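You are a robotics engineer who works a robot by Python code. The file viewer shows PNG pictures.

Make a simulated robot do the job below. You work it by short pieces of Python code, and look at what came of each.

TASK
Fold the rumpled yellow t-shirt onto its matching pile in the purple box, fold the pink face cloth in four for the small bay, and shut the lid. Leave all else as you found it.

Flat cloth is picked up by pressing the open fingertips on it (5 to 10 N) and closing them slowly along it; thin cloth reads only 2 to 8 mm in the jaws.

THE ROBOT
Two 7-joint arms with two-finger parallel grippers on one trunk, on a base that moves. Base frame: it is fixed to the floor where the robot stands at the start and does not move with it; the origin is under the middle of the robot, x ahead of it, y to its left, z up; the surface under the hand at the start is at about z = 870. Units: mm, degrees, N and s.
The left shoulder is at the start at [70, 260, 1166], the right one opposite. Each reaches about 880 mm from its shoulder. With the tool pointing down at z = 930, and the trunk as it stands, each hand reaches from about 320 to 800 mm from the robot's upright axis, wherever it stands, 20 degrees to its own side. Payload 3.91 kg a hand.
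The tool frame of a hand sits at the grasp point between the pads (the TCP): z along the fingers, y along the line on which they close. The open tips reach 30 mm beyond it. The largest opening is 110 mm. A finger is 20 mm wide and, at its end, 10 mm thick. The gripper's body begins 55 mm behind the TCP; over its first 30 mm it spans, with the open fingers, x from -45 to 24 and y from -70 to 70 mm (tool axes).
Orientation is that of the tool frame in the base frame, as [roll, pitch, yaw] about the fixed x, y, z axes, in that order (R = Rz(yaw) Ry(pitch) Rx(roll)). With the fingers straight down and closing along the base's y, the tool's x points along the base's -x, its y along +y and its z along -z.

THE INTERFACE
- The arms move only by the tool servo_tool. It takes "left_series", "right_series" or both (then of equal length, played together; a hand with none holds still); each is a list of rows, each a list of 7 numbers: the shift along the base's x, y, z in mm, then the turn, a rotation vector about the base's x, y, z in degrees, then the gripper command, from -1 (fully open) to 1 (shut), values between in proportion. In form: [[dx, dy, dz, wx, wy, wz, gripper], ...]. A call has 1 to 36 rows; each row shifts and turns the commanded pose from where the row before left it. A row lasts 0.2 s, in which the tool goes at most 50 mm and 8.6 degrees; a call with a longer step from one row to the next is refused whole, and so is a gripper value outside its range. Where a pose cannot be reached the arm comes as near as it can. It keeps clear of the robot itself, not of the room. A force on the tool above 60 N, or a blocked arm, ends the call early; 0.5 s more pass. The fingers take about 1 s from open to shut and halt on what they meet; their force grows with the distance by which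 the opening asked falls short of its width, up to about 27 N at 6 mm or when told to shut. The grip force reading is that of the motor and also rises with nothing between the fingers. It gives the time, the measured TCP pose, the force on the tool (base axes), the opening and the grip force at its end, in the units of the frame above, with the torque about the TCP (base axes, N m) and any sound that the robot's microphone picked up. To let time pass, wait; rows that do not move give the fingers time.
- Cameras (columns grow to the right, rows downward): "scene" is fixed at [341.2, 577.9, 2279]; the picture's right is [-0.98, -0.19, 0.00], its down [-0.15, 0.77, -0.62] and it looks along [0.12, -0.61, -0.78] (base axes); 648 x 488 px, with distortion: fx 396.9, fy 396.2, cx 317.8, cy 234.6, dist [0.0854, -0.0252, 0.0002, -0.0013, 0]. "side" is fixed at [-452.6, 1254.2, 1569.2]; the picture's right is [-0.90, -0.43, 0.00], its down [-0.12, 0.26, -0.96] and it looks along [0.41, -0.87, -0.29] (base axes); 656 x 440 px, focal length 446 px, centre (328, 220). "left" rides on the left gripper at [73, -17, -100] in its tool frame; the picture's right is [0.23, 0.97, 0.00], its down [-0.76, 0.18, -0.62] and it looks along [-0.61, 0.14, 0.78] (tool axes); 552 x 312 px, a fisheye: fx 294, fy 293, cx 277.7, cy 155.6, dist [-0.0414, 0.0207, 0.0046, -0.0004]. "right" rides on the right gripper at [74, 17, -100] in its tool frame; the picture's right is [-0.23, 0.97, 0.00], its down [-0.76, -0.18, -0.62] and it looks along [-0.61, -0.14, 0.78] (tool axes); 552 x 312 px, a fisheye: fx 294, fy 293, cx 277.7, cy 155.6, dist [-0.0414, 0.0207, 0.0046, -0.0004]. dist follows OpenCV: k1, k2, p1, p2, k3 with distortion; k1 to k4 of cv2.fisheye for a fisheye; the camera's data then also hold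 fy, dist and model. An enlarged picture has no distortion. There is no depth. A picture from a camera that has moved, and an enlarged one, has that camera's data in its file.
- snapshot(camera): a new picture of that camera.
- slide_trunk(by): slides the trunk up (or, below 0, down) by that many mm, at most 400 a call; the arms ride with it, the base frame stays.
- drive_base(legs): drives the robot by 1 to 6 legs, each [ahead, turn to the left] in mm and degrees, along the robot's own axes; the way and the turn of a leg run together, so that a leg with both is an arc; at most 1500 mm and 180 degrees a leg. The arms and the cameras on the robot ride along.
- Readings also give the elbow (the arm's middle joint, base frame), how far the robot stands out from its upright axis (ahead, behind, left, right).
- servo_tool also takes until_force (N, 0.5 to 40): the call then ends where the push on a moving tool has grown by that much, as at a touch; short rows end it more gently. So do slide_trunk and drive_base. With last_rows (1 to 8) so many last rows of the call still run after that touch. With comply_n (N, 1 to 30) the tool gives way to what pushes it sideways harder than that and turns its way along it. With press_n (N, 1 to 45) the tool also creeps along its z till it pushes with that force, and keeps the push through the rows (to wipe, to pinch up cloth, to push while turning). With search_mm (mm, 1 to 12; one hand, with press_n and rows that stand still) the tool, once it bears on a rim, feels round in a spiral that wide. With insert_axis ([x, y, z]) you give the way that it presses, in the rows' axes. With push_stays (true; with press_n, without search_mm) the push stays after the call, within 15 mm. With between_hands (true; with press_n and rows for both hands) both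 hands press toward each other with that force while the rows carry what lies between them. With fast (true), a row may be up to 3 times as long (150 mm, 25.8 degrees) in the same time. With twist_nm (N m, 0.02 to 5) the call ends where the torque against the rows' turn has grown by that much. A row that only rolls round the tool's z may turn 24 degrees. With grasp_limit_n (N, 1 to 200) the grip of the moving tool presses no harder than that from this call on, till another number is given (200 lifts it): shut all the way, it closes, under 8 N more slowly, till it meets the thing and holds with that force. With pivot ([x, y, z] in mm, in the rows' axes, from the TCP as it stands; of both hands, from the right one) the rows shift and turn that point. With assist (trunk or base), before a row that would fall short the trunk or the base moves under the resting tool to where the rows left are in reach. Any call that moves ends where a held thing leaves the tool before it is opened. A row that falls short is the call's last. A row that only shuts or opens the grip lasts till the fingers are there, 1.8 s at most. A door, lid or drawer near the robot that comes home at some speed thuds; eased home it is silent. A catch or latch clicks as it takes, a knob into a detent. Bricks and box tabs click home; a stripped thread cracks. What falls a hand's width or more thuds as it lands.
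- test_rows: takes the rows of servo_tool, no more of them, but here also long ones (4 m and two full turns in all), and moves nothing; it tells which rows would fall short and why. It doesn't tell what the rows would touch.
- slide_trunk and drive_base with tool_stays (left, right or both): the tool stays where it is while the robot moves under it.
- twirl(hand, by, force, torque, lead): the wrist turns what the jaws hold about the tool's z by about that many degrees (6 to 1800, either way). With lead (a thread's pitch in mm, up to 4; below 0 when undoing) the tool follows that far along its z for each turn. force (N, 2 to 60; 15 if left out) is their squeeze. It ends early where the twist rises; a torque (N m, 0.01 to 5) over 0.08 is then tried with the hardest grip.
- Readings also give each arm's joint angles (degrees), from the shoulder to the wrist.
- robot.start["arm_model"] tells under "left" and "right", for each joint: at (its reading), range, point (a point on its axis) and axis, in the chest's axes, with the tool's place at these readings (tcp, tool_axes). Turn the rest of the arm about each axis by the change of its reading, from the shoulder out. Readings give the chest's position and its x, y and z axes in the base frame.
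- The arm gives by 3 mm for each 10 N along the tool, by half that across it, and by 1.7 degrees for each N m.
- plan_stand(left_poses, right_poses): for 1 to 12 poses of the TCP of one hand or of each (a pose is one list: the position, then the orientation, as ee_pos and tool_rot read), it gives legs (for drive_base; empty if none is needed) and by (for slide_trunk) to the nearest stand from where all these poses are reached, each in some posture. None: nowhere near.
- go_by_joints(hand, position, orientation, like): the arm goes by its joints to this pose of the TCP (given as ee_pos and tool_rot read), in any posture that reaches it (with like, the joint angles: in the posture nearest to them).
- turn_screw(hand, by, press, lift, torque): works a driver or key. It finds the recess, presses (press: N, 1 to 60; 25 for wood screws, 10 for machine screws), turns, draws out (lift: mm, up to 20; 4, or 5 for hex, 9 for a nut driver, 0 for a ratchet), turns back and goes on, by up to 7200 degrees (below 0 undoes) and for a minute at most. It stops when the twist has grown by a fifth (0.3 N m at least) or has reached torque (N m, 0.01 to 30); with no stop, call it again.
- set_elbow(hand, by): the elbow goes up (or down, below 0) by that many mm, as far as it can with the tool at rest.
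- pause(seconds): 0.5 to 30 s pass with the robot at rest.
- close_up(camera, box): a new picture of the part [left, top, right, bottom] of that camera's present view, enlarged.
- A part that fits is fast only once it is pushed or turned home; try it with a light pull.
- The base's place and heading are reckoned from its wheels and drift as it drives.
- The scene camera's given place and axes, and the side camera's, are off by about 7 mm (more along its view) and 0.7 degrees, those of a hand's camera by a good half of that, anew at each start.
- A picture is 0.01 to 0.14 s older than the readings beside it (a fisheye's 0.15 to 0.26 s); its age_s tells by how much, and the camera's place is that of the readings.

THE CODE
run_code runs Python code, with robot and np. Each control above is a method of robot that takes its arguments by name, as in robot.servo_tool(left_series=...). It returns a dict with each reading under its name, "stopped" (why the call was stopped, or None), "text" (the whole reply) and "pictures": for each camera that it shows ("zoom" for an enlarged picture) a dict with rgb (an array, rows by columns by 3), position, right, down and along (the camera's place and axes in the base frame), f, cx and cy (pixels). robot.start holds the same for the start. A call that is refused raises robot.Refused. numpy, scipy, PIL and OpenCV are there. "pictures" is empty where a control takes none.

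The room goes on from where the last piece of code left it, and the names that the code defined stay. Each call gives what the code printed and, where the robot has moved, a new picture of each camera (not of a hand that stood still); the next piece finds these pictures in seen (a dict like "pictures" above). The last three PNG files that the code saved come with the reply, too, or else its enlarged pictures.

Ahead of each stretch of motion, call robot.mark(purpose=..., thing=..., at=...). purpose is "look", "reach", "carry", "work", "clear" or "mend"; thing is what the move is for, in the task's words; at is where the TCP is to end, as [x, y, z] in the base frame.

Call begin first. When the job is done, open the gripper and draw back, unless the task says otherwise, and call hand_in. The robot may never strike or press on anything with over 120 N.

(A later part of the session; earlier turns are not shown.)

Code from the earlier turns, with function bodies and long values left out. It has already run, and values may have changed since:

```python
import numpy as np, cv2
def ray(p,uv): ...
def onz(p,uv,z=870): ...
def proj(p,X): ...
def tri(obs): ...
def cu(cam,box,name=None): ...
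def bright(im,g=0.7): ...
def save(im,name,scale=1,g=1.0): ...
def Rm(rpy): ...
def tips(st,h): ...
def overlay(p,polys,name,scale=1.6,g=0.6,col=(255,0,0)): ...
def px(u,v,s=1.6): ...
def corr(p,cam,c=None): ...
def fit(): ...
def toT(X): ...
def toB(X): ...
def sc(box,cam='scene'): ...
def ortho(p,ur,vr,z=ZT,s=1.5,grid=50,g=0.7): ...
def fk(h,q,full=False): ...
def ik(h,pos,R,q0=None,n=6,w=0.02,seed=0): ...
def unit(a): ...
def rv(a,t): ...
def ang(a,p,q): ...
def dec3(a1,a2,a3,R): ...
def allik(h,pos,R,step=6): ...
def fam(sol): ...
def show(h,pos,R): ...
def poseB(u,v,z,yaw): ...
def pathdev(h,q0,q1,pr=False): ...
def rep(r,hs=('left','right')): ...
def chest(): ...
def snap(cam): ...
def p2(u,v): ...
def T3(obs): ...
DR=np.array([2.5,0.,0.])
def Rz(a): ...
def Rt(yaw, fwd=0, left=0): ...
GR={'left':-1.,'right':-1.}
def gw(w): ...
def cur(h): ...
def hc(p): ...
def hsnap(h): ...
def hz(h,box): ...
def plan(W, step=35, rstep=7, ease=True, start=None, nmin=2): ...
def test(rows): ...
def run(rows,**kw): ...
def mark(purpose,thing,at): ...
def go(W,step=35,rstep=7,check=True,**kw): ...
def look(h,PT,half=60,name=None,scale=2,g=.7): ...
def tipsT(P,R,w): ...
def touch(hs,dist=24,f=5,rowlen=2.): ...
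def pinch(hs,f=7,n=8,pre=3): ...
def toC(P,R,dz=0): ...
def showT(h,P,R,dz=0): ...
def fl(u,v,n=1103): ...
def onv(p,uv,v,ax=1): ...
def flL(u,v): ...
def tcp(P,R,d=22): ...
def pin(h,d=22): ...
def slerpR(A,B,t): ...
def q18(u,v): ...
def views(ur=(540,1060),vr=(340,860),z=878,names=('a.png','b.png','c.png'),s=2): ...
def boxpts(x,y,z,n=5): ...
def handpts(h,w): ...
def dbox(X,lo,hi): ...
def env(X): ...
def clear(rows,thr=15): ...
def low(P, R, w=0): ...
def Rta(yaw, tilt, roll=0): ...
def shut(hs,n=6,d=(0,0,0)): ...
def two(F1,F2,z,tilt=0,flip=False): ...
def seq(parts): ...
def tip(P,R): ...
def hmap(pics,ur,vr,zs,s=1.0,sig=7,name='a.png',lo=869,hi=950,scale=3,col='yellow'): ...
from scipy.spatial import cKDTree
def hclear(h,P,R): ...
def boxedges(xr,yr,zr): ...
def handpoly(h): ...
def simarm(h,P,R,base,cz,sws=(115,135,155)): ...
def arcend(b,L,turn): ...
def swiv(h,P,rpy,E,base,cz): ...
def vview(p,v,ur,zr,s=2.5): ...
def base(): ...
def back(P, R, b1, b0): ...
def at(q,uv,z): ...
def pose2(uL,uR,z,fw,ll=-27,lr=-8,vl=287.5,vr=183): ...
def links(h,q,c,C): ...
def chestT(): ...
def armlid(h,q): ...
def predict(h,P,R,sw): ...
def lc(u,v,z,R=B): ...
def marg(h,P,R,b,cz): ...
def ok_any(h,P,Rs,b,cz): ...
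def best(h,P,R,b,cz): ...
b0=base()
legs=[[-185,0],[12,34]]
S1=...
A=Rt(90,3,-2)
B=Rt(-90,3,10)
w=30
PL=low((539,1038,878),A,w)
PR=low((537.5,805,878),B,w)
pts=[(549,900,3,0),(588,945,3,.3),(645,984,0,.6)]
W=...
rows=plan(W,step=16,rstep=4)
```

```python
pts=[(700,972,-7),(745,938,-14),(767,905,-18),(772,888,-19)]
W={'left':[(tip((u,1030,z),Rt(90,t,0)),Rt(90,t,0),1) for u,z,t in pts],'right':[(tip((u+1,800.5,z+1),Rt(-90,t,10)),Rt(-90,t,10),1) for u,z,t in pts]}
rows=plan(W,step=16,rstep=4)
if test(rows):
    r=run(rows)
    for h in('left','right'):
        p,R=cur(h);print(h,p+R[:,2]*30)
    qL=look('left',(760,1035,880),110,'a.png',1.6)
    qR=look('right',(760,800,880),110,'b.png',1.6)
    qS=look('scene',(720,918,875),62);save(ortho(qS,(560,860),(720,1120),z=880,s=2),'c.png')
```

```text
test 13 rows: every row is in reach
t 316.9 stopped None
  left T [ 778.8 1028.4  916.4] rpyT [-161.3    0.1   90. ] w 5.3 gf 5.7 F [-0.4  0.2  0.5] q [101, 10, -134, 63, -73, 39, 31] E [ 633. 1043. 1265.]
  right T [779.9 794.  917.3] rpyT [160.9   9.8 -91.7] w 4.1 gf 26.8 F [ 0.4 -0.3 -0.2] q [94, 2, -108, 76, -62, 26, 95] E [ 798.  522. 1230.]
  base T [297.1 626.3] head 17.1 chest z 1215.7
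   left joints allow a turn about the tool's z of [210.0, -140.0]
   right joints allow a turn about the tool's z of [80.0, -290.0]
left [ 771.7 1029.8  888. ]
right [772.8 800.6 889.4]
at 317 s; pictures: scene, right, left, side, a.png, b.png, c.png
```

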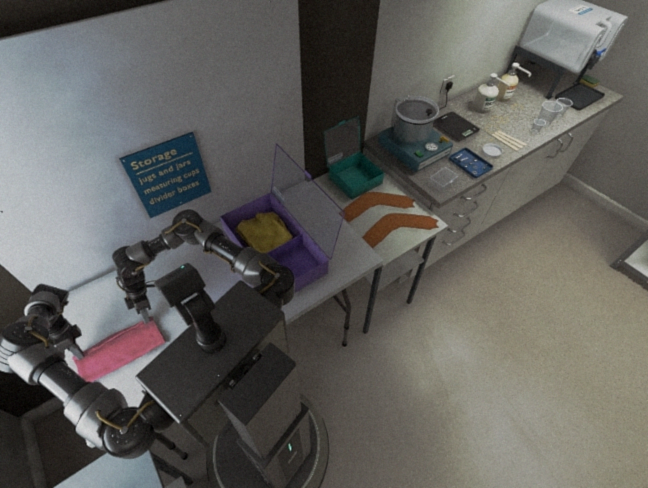

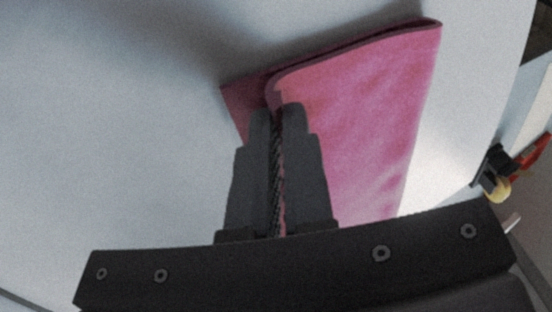

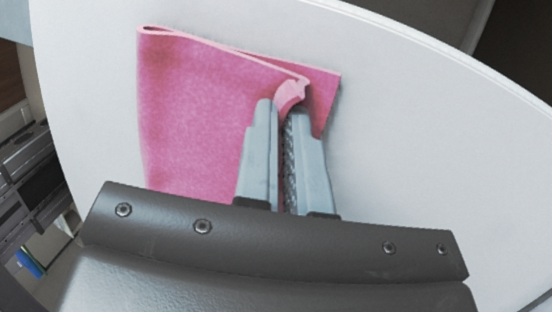

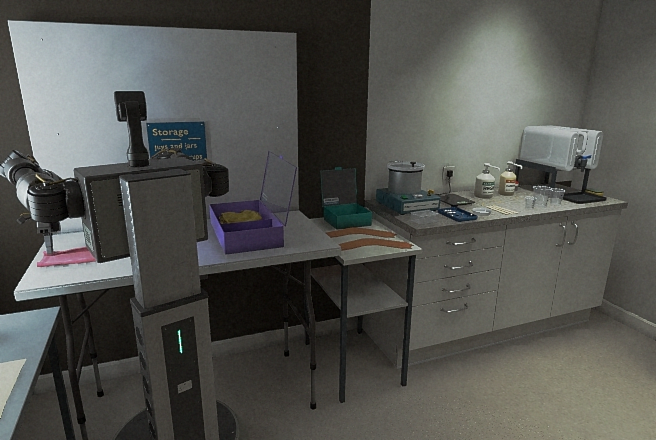

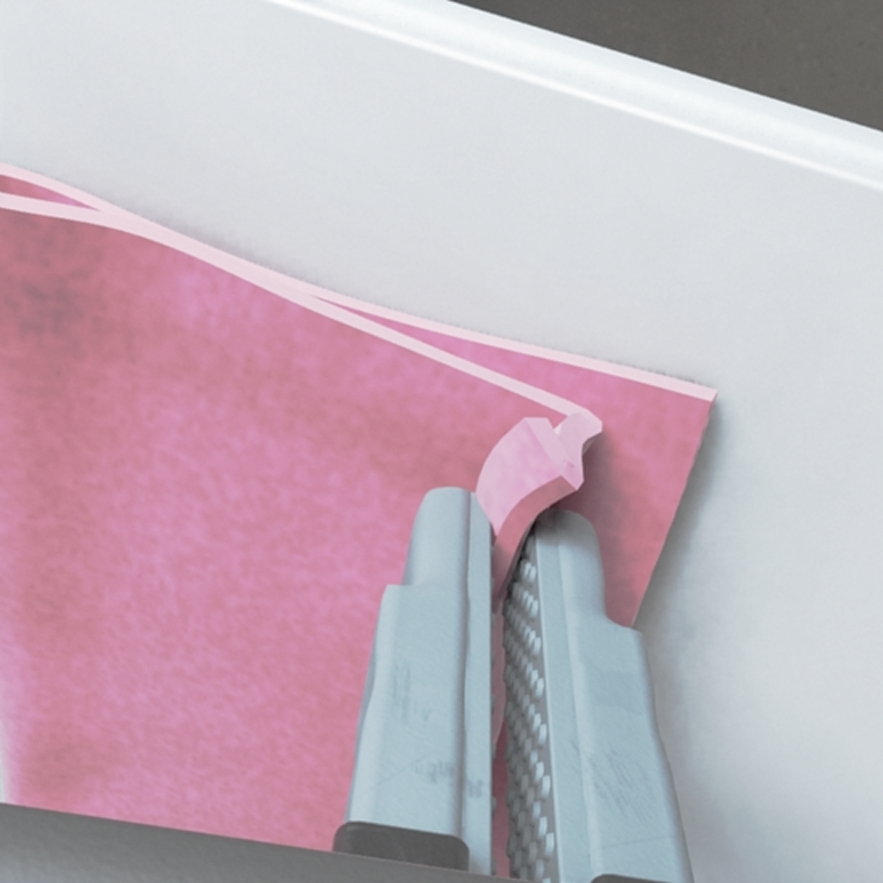

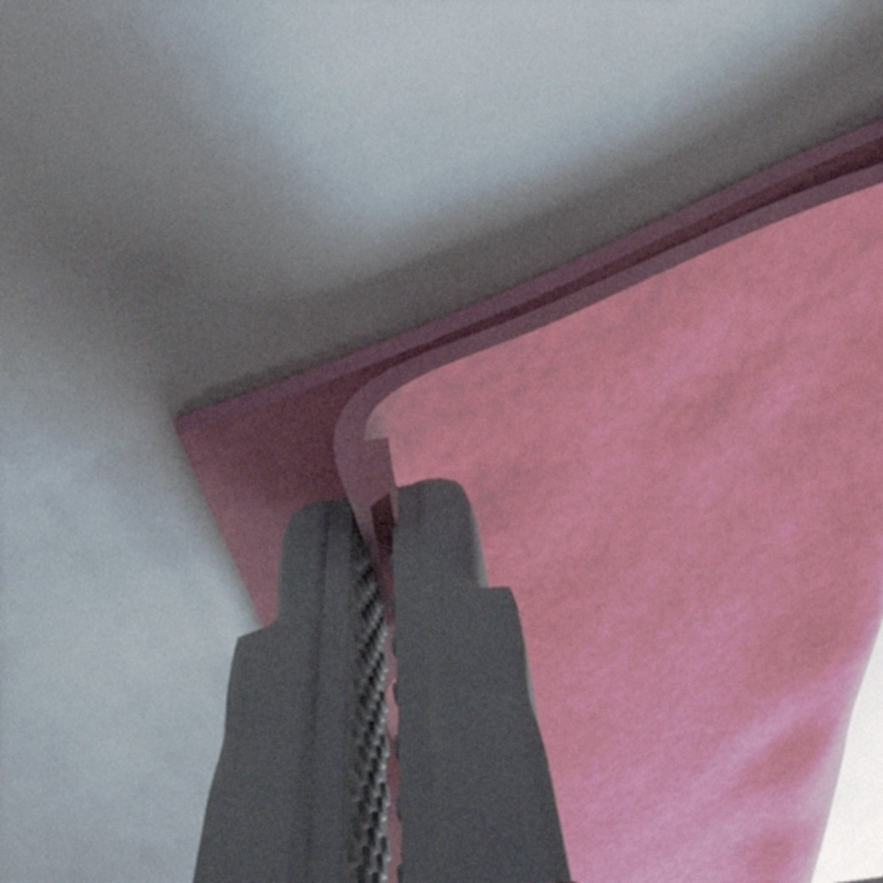

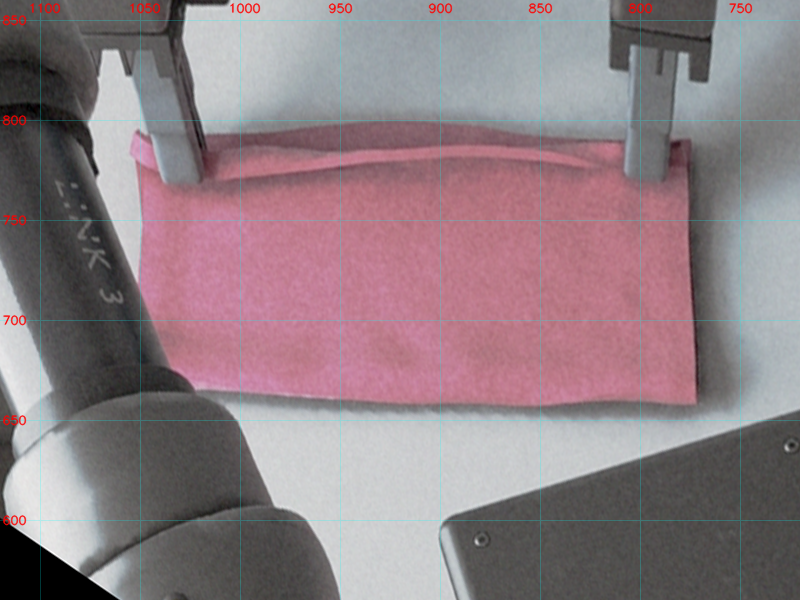

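```python
qL2=look('left',(720,1050,880),130,'a.png',1.8);qR2=look('right',(720,780,880),135,'b.png',1.8)
save(vview(qL2,1052,(640,820),(860,910),s=6),'a.png');save(vview(qR2,775,(640,820),(860,910),s=6),'b.png')
```

```text
at 317 s; pictures: a.png, b.png
```

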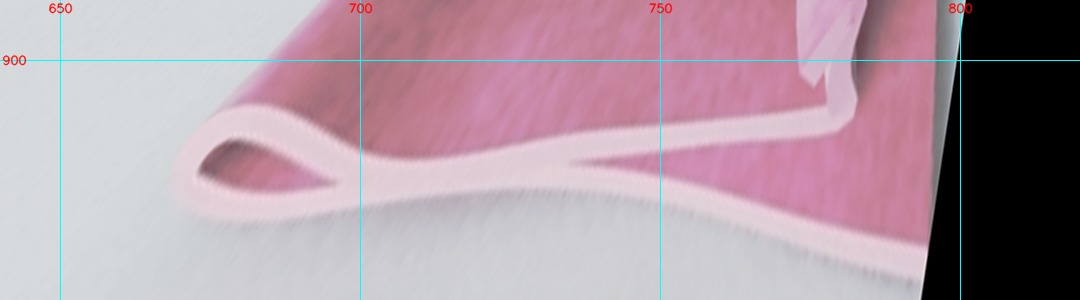

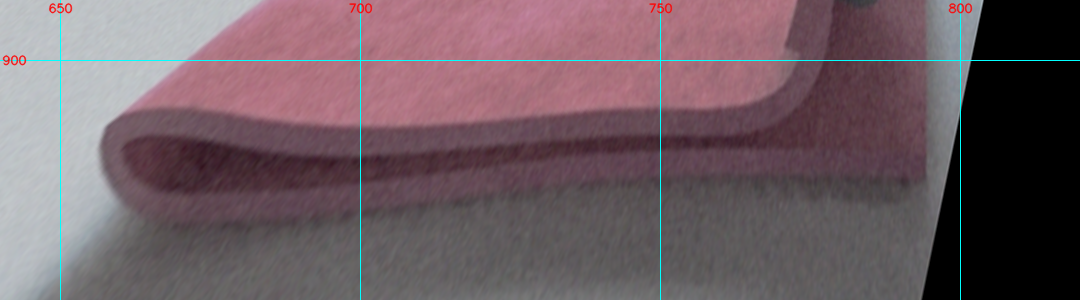

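```python
A=Rt(90,-20,0);B=Rt(-90,-20,10)
W={'left':[(tip((762,1030,893),A),A,1),(tip((757,1030,884),A),A,1)],'right':[(tip((771,800,888),B),B,1),(tip((769,800,884),B),B,1)]}
rows=plan(W,step=6,rstep=4,ease=False)
if test(rows):
    r=run(rows)
    qL2=look('left',(720,1050,880),130);qR2=look('right',(720,780,880),135)
    save(vview(qL2,1051,(640,820),(860,920),s=6),'a.png');save(vview(qR2,776,(640,820),(860,920),s=6),'b.png')
```

```text
test 4 rows: every row is in reach
t 318.1 stopped None
  left T [ 765.  1028.2  912.4] rpyT [-159.9    0.    90. ] w 5.3 gf 5.5 F [-0.1 -0.2  0.5] q [101, 11, -134, 66, -74, 38, 32] E [ 629. 1051. 1265.]
  right T [777.  793.6 911.9] rpyT [159.9   9.9 -91.9] w 4.1 gf 26.9 F [-0.1  0.1 -0.3] q [93, 2, -108, 76, -62, 26, 95] E [ 797.  521. 1225.]
  base T [297.1 626.3] head 17.1 chest z 1215.7
   left joints allow a turn about the tool's z of [210.0, -140.0]
   right joints allow a turn about the tool's z of [90.0, -290.0]
at 318 s; pictures: scene, right, left, side, a.png, b.png
```

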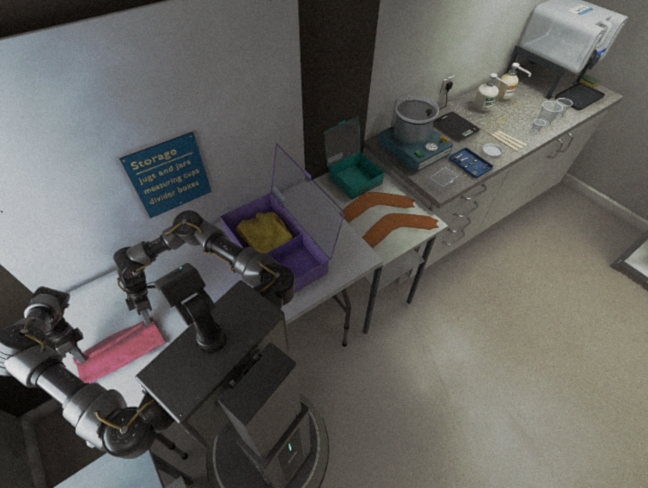

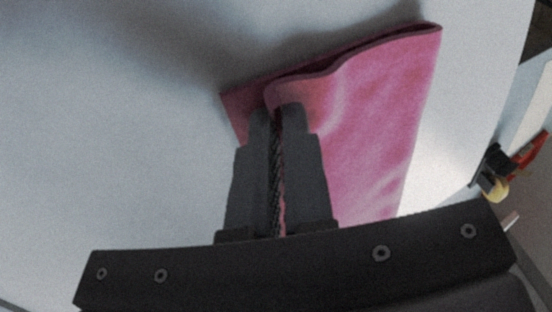

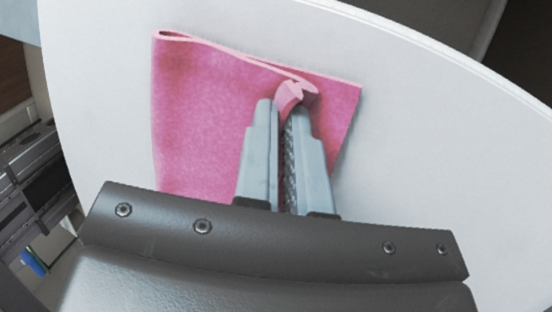

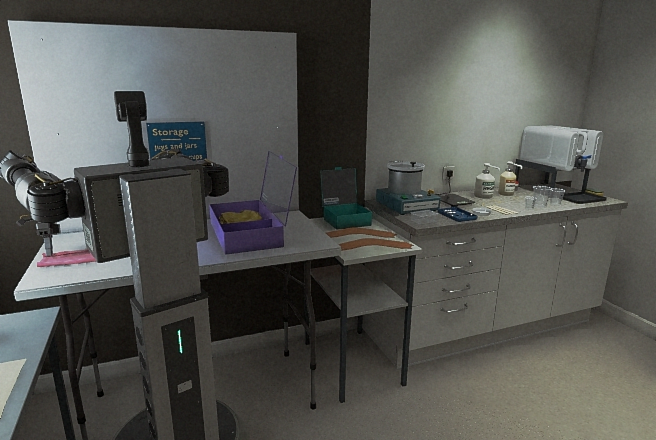

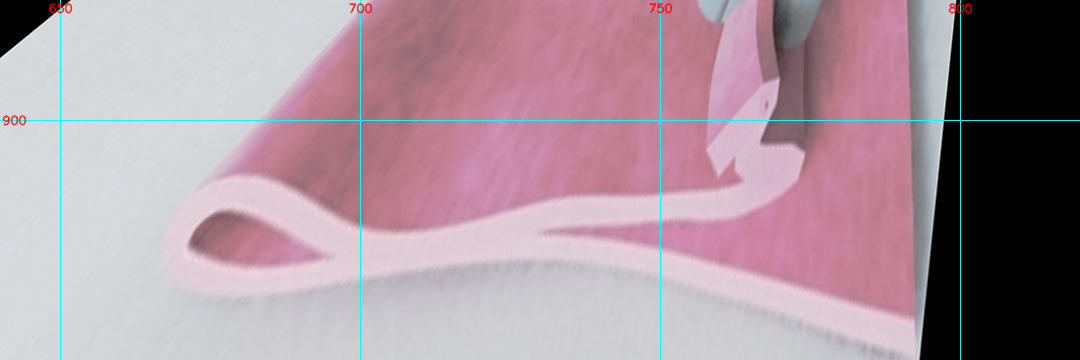

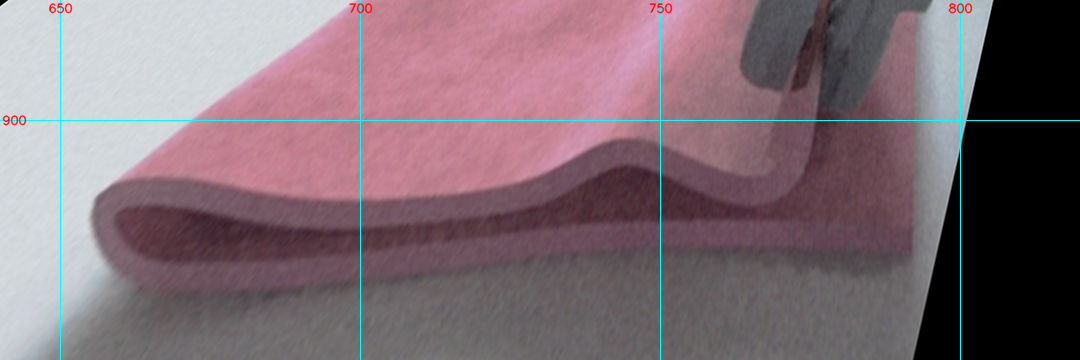

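```python
A=Rt(90,-20,0);B=Rt(-90,-20,10)
l=(tip((769,1030,886),A),A,1);r_=(tip((773,800,886),B),B,1)
r1=plan({'left':[l],'right':[r_]},step=6,ease=False)
r1={h:np.r_[v,[[0,0,0,0,0,0,gw(g)] for g in(12,16,16)]] for h,v in r1.items()}
G0=dict(GR);GR.update(left=gw(16),right=gw(16))
l2=(l[0]+[20,0,5],A,gw(16));r2_=(r_[0]+[20,0,5],B,gw(16))
r2=plan({'left':[l2],'right':[r2_]},step=7,ease=False,start={'left':l[:2],'right':r_[:2]})
A3=Rt(0,0,-4);B3=Rt(-73,5,5)
W={'left':[(l2[0]+[0,0,35],Rt(90,-14,0),gw(20)),(tip((765,1030,955),A3),Rt(55,-4,-2),gw(30)),(tip((730,1035,965),A3),A3,gw(36))],
   'right':[(r2_[0]+[4,-3,35],Rt(-90,-16,10),gw(20)),(tip((795,700,1010),B3),Rt(-85,-4,8),gw(35)),(tip((785,540,1070),B3),B3,gw(45))]}
r3=plan(W,step=35,rstep=7,start={'left':l2[:2],'right':r2_[:2]});clear(r3,20);GR.update(G0)
rows={h:np.r_[r1[h],r2[h],r3[h]] for h in r1}
mark('clear','pink face cloth',W['left'][-1][0])
if test(rows):
    r=run(rows)
    qL=look('left',(730,1020,880),150,'a.png',1.6)
    qS=look('scene',(720,918,875),55);save(ortho(qS,(600,860),(740,1100),z=878,s=3),'c.png')
    qD=look('side',(720,918,875),45,'b.png',1.6)
```

```text
clearance left {('fing', 'table'): (15.8, 0)}
 clearance right {('fing', 'table'): (14.2, 0)}
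test 24 rows: every row is in reach
t 328.2 stopped None
  left T [ 727.4 1035.7  994.1] rpyT [176.2   0.1   0.1] w 35.5 gf 0.0 F [-0.5  0.2 -0.1] q [116, 33, -126, 102, -62, 19, -40] E [ 527. 1158. 1343.]
  right T [ 780.3  535.8 1099.2] rpyT [-174.1    3.4  -72.9] w 44.9 gf 0.0 F [ 0.1  0.3 -0.8] q [129, 36, -112, 129, -69, 19, 92] E [ 745.  277. 1409.]
  base T [297.1 626.3] head 17.1 chest z 1215.5
   left joints allow a turn about the tool's z of [130.0, -210.0]
   right joints allow a turn about the tool's z of [80.0, -260.0]
at 328 s; pictures: scene, right, left, side, a.png, c.png, b.png
```

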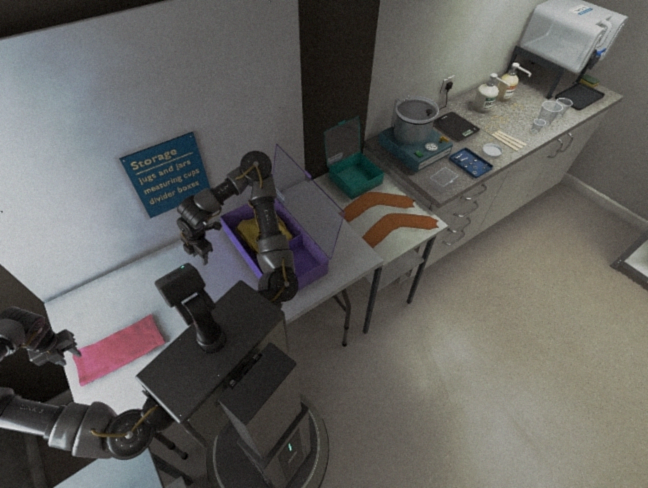

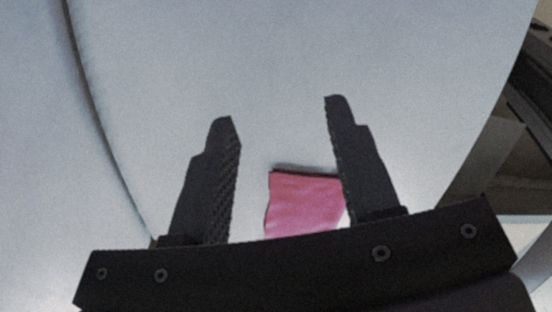

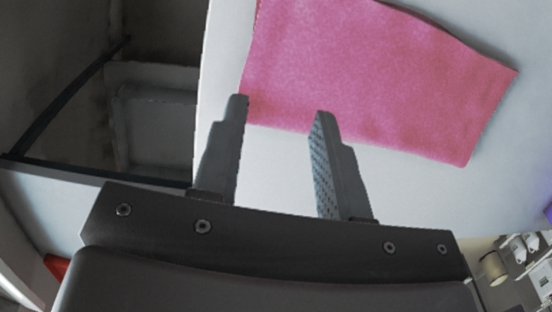

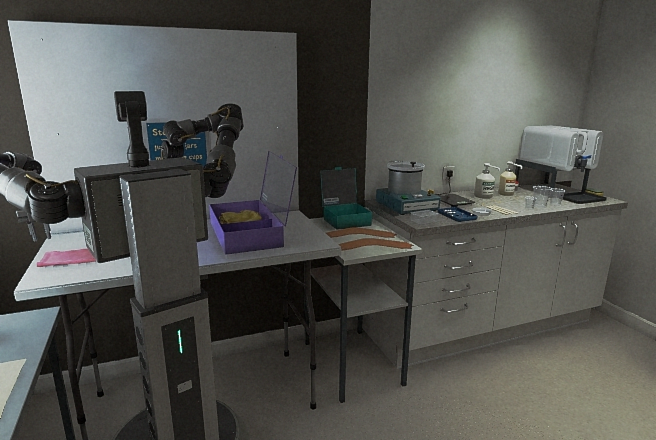

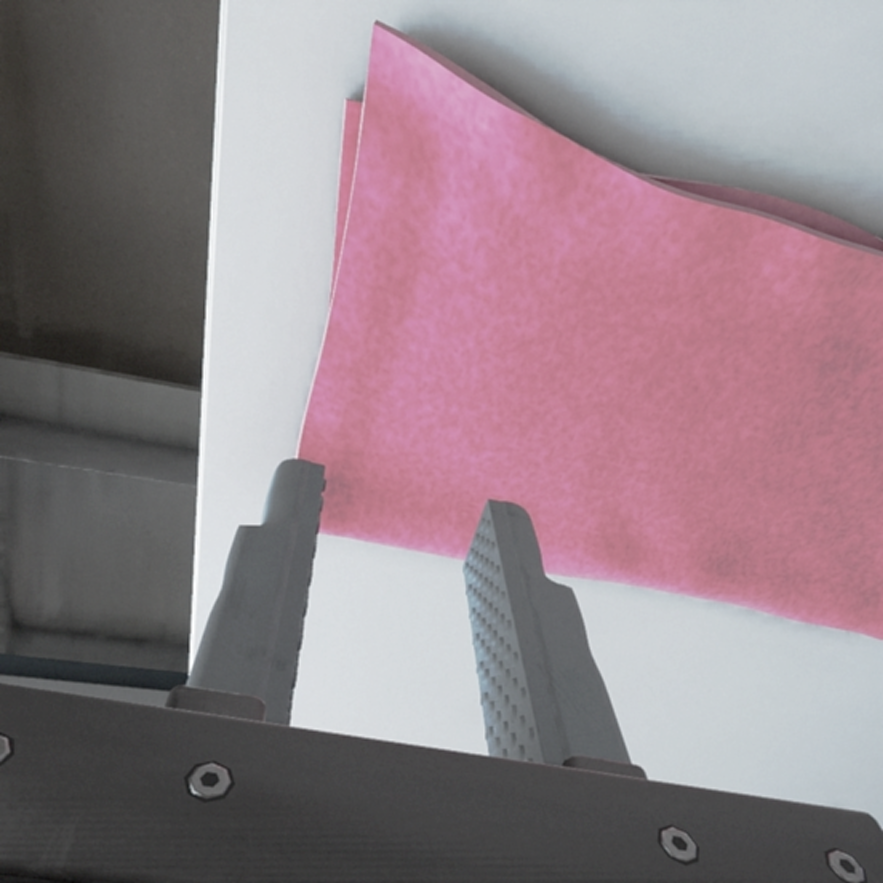

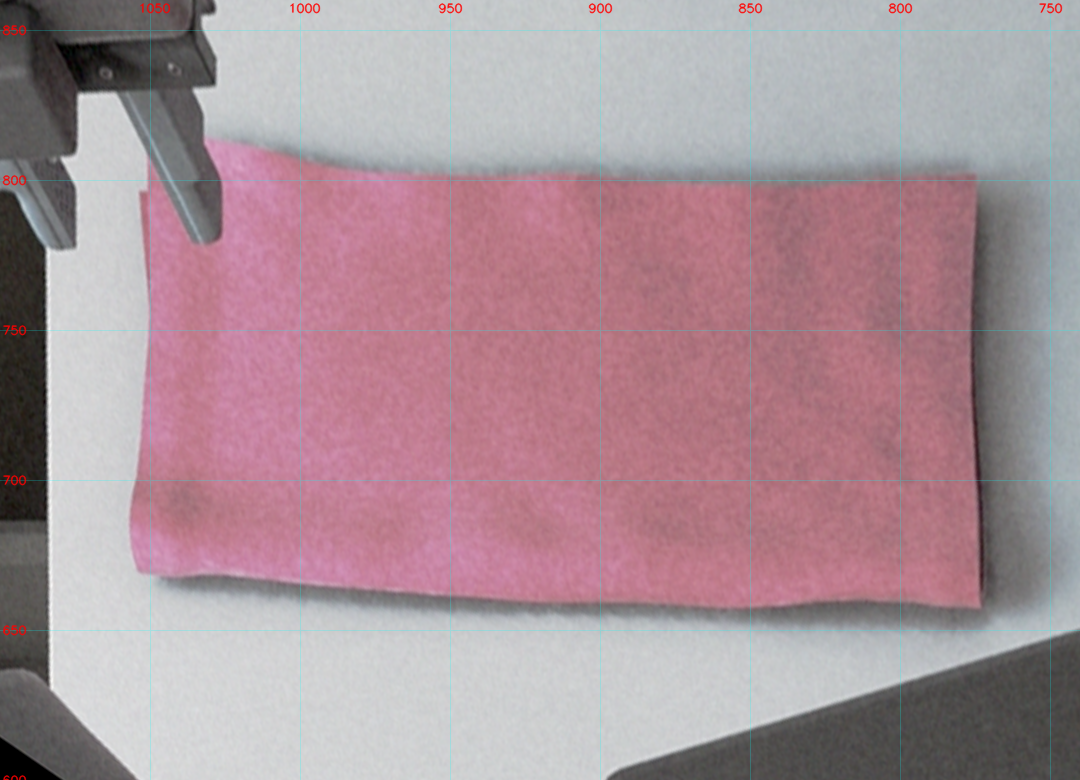

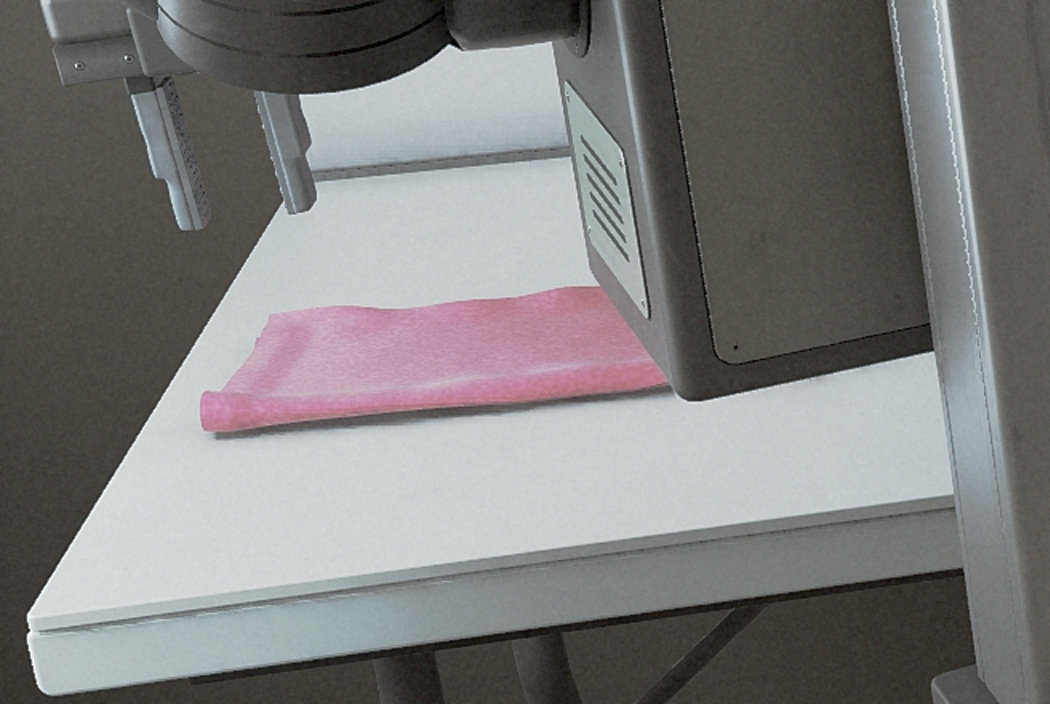

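```python
b0=base();print(b0)
for hd in(17,26,32):
    b=(b0[0],b0[1],hd);print(hd)
    print('  L',best('left',(681,914,875),Rt(180,13,0),b,1216));print('  R',best('right',(781,912,875),Rt(0,-9,0),b,1216))
    print('  L up',best('left',(681,914,1040),Rt(180,18,0),b,1216));print('  R up',best('right',(781,912,1040),Rt(0,-4,0),b,1216))
for hd in(-42,-50):
  for cz in(1216,1310):
    b=(b0[0],b0[1],hd);print(hd,cz)
    for u,z,fw in((730,1130,10),(735,1020,10),(630,920,15)):
        print('  L',u,z,best('left',(u,308,z),Rt(90,fw,-20),b,cz),'  R',best('right',(u,208,z),Rt(-90,fw,0),b,cz))
for vl in(300,308):
  for fw,z in((15,915),(15,925),(8,912),(-15,915)):
    u=630 if fw>0 else 690
    A=Rt(90,fw,-19);B=Rt(-90,fw,1)
    a=hclear('left',tip((u,vl,z),A),A);b=hclear('right',tip((u,vl-100,z),B),B)
    print(vl,fw,z,round(a[0]),a[1],round(b[0]),b[1],round(cKDTree(a[2]).query(b[2])[0].min()))
```

```text
(np.float64(299.5608923492344), np.float64(627.7991268049769), 17.1)
17
  L d364 mg1 sw111(111-111) [88, 28, -99, 127, -81, -20, 171]
  R d646 none
  L up d325 mg2 sw175(157-175) [142, -3, -145, 136, -22, -8, -170]
  R up d624 none
26
  L d404 mg9 sw115(109-139) [91, 16, -103, 117, -74, -17, 163]
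  R d606 mg7 sw140(128-164) [91, -16, -110, 43, -77, 24, -4]
  L up d367 mg1 sw115(115-115) [111, 20, -93, 126, -79, 0, 171]
  R up d585 mg7 sw153(141-171) [115, -16, -118, 56, -72, 43, 9]
32
  L d431 mg13 sw120(102-156) [94, 8, -107, 110, -69, -14, 159]
  R d579 mg16 sw138(120-174) [94, -6, -115, 59, -68, 26, 10]
  L up d395 mg6 sw115(115-139) [109, 14, -92, 119, -78, 0, 165]
  R up d557 mg16 sw148(130-178) [117, -7, -119, 69, -67, 40, 19]
-42 1216
  L 730 1130 d442 mg27 sw143(113-179) [134, 6, -114, 107, -55, 14, 145]   R d560 mg19 sw151(133-175) [125, -4, -119, 68, -64, 39, 34]
  L 735 1020 d428 mg27 sw138(114-180) [119, 7, -115, 110, -57, -2, 145]   R d550 mg20 sw140(116-176) [112, -2, -114, 72, -64, 23, 36]
  L 630 920 d407 mg7 sw126(120-150) [101, -6, -108, 116, -77, -21, 164]   R d443 mg29 sw134(104-170) [106, 12, -118, 106, -53, -3, 51]
-42 1310
  L 730 1130 d426 mg26 sw138(114-180) [121, 7, -114, 111, -58, 0, 146]   R d546 mg20 sw140(116-176) [114, -1, -114, 73, -64, 25, 36]
  L 735 1020 d436 mg27 sw138(102-174) [108, 4, -120, 108, -54, -13, 144]   R d554 mg20 sw137(107-173) [102, -3, -115, 70, -61, 14, 34]
  L 630 920 d439 mg12 sw130(112-154) [92, -10, -119, 108, -69, -31, 160]   R d469 mg29 sw131(101-161) [93, 11, -118, 99, -51, -12, 44]
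-50 1216
  L 730 1130 d406 mg22 sw136(118-178) [134, 17, -113, 116, -62, 11, 149]   R d596 mg8 sw154(142-178) [121, -15, -113, 50, -75, 40, 18]
  L 735 1020 d390 mg20 sw132(114-174) [118, 18, -113, 120, -64, -6, 151]   R d587 mg10 sw141(123-171) [108, -13, -109, 55, -71, 24, 22]
  L 630 920 d373 none   R d479 mg26 sw128(104-170) [102, 4, -111, 96, -58, 0, 42]
-50 1310
  L 730 1130 d389 mg20 sw131(113-173) [120, 18, -112, 120, -64, -3, 152]   R d583 mg11 sw141(123-171) [110, -12, -108, 57, -71, 25, 23]
  L 735 1020 d400 mg23 sw133(109-169) [107, 15, -118, 118, -61, -18, 149]   R d591 mg10 sw131(113-167) [96, -13, -104, 53, -71, 11, 18]
  L 630 920 d408 mg4 sw125(119-131) [89, -1, -116, 116, -77, -35, 168]   R d504 mg26 sw125(101-167) [89, 3, -112, 88, -56, -8, 34]
300 15 915 6 near 1 lid 12
300 15 925 15 near 2 lid 12
300 8 912 9 near 0 lid 13
300 -15 915 7 left 2 lid 12
308 15 915 6 left 7 lid 12
308 15 925 15 left 10 lid 12
308 8 912 9 left 8 lid 13
308 -15 915 0 left 9 lid 12
at 328 s; pictures: none, as the robot has not moved
```

```python
b1=(b0[0],b0[1],b0[2]+16)
A=Rt(180,13,0);B=Rt(0,-9,0);w=44
PL,RL_=back(tip((676,914,950),A),A,b1,b0);PR,RR_=back(tip((786,912,950),B),B,b1,b0)
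p,R=cur('left')
W={'left':[((p+PL)/2+[-10,20,10],Rt(82,5,0),gw(w)),(PL,RL_,gw(w))],'right':[((850,680,1050),Rt(-45,-2,4),gw(w)),(PR,RR_,gw(w))]}
rows=plan(W,step=35,rstep=8.2)
mark('reach','pink face cloth',(675,914,905))
if test(rows):
    r=run(rows)
    r=rep(robot.drive_base(legs=[[0,16]]))
    qL=hsnap('left');qR=hsnap('right');qS=look('scene',(720,918,875),55)
    for q,n in((qL,'a.png'),(qR,'b.png'),(qS,'c.png')): save(ortho(q,(620,850),(740,1100),z=878,s=3),n)
```

```text
test 22 rows: every row is in reach
t 333.1 stopped None
  left T [731.3 799.6 979.1] rpyT [179.8  12.6 164.2] w 44.4 gf 0.0 F [-0.8  0.4 -0.1] q [104, 10, -104, 115, -70, -4, 161] E [ 629. 1036. 1301.]
  right T [846.8 763.9 980.1] rpyT [-179.7    9.   -15.8] w 44.9 gf 0.0 F [ 0.2 -0.1 -0.4] q [109, -2, -125, 74, -56, 36, 22] E [ 775.  539. 1323.]
  base T [297.1 626.3] head 17.1 chest z 1216.4
   left joints allow a turn about the tool's z of [340.0, -10.0]
   right joints allow a turn about the tool's z of [160.0, -210.0]
t 334.8 stopped None
  left T [665.5 912.9 979.3] rpyT [ 179.9   12.7 -179.9] w 44.4 gf 0.0 F [-0.4 -0.1  0. ] q [104, 10, -104, 115, -70, -4, 161] E [ 503. 1111. 1301.]
  right T [786.9 910.8 980.6] rpyT [-179.8    8.9    0.1] w 44.9 gf 0.1 F [ 0.1  0.3 -0.4] q [109, -2, -125, 74, -56, 36, 22] E [ 779.  674. 1323.]
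  base T [294.5 622. ] head 33.0 chest z 1216.4
at 335 s; pictures: scene, right, left, side, a.png, b.png, c.png
```

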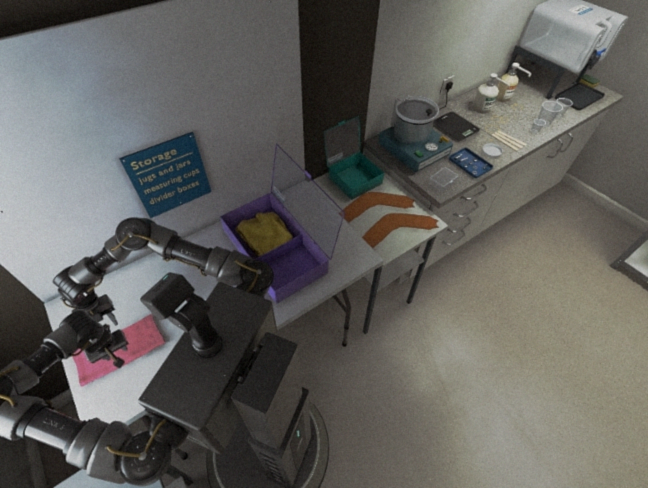

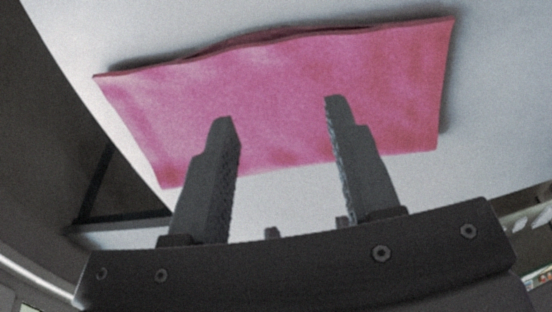

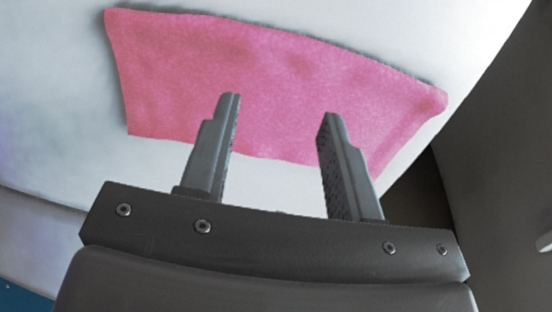

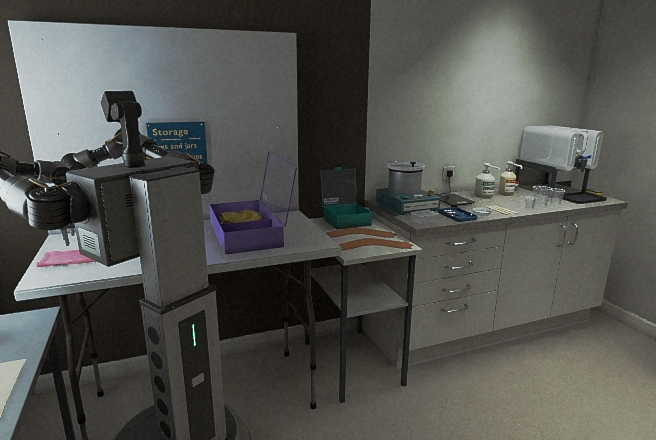

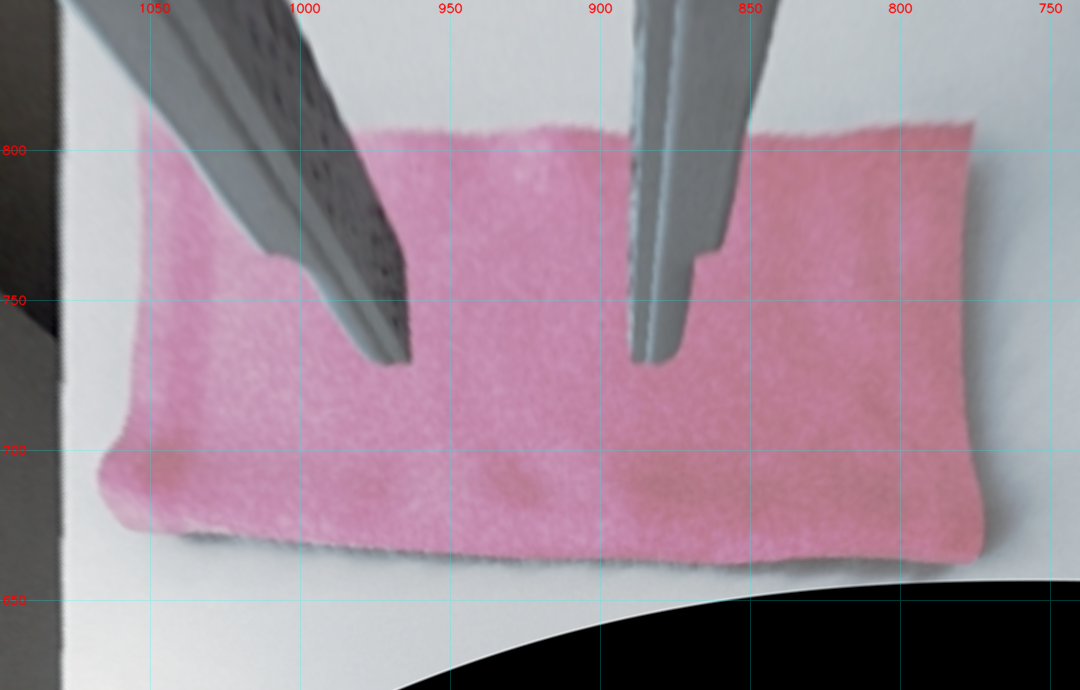

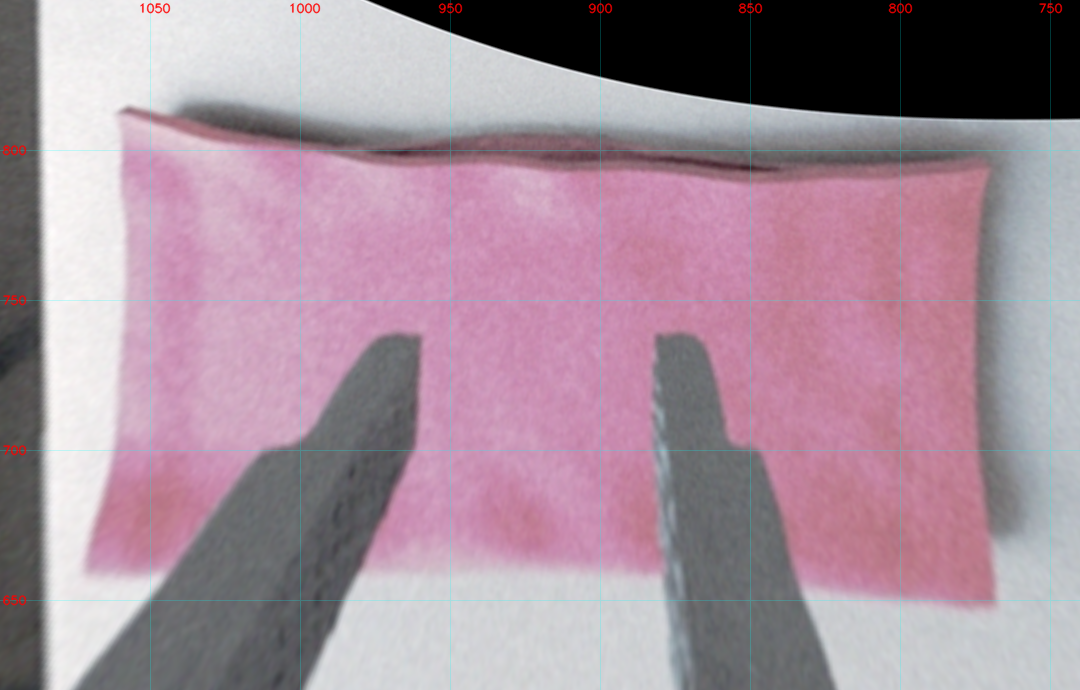

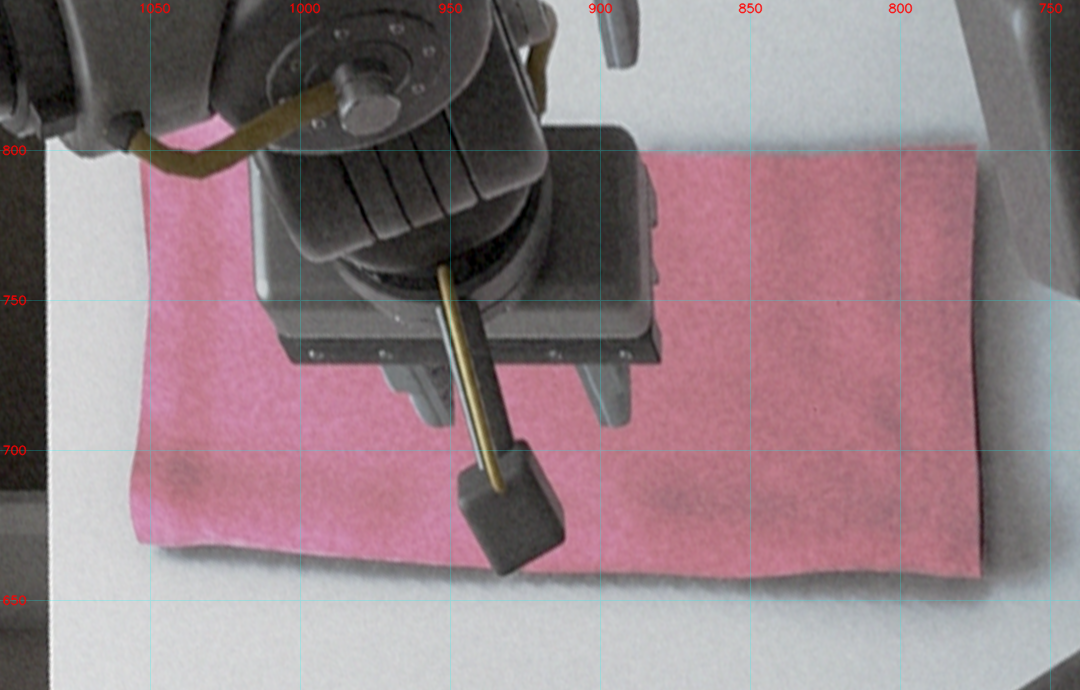

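```python
DR[:]=[-2.5,1.5,0]
A=Rt(179,12,0);B=Rt(-1,-9,0)
PL=low((682,914,881),A,w);PR=low((780,912.5,881),B,w)
rows=plan({'left':[(PL+[-2,0,25],A,gw(w)),(PL,A,None)],'right':[(PR+[2,0,25],B,gw(w)),(PR,B,None)]},step=16)
if test(rows):
    run(rows)
    pinch(['left','right'],f=8,n=8,pre=5)
    for h in('left','right'):
        p,R=cur(h);print(h,p+R[:,2]*30)
    look('left',(675,914,880),80,'a.png',1.6)
    look('right',(790,912,880),80,'b.png',1.6)
    qS=look('side',(730,918,885),42,'c.png',1.6)
```

```text
test 6 rows: every row is in reach
t 336.9 stopped None
  left T [673.5 914.7 912.4] rpyT [179.6  12.1 179.1] w 44.4 gf 0.0 F [-0.6  0.1  0.3] q [96, 9, -108, 109, -67, -11, 155] E [ 514. 1109. 1247.]
  right T [782.7 913.6 912. ] rpyT [-179.9    8.9   -1.2] w 43.7 gf 0.0 F [-0.2 -0.1  0. ] q [101, -4, -126, 71, -54, 31, 23] E [ 783.  687. 1273.]
  base T [294.5 622. ] head 33.0 chest z 1216.4
   left joints allow a turn about the tool's z of [340.0, -20.0]
   right joints allow a turn about the tool's z of [160.0, -210.0]
t 346.5 stopped None
  left T [675.  914.2 906.9] rpyT [179.6  12.2 179.1] w 8.4 gf 25.4 F [-1.3  0.1  9.1] q [95, 9, -108, 108, -67, -12, 154] E [ 515. 1110. 1241.]
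  right T [780.2 913.2 906.7] rpyT [179.8   8.9  -0.9] w 9.1 gf 26.7 F [-0.  -1.6  7.5] q [101, -4, -126, 70, -54, 31, 22] E [ 781.  690. 1268.]
  base T [294.4 621.9] head 33.0 chest z 1216.4
   left_mean force [0.26, 0.56, 7.38]
   right_mean force [-0.05, -0.52, 7.48]
   left joints allow a turn about the tool's z of [330.0, -20.0]
   right joints allow a turn about the tool's z of [160.0, -210.0]
left [683.9 912.8 877.6]
right [778.  911.7 877.1]
at 347 s; pictures: scene, right, left, side, a.png, b.png, c.png
```

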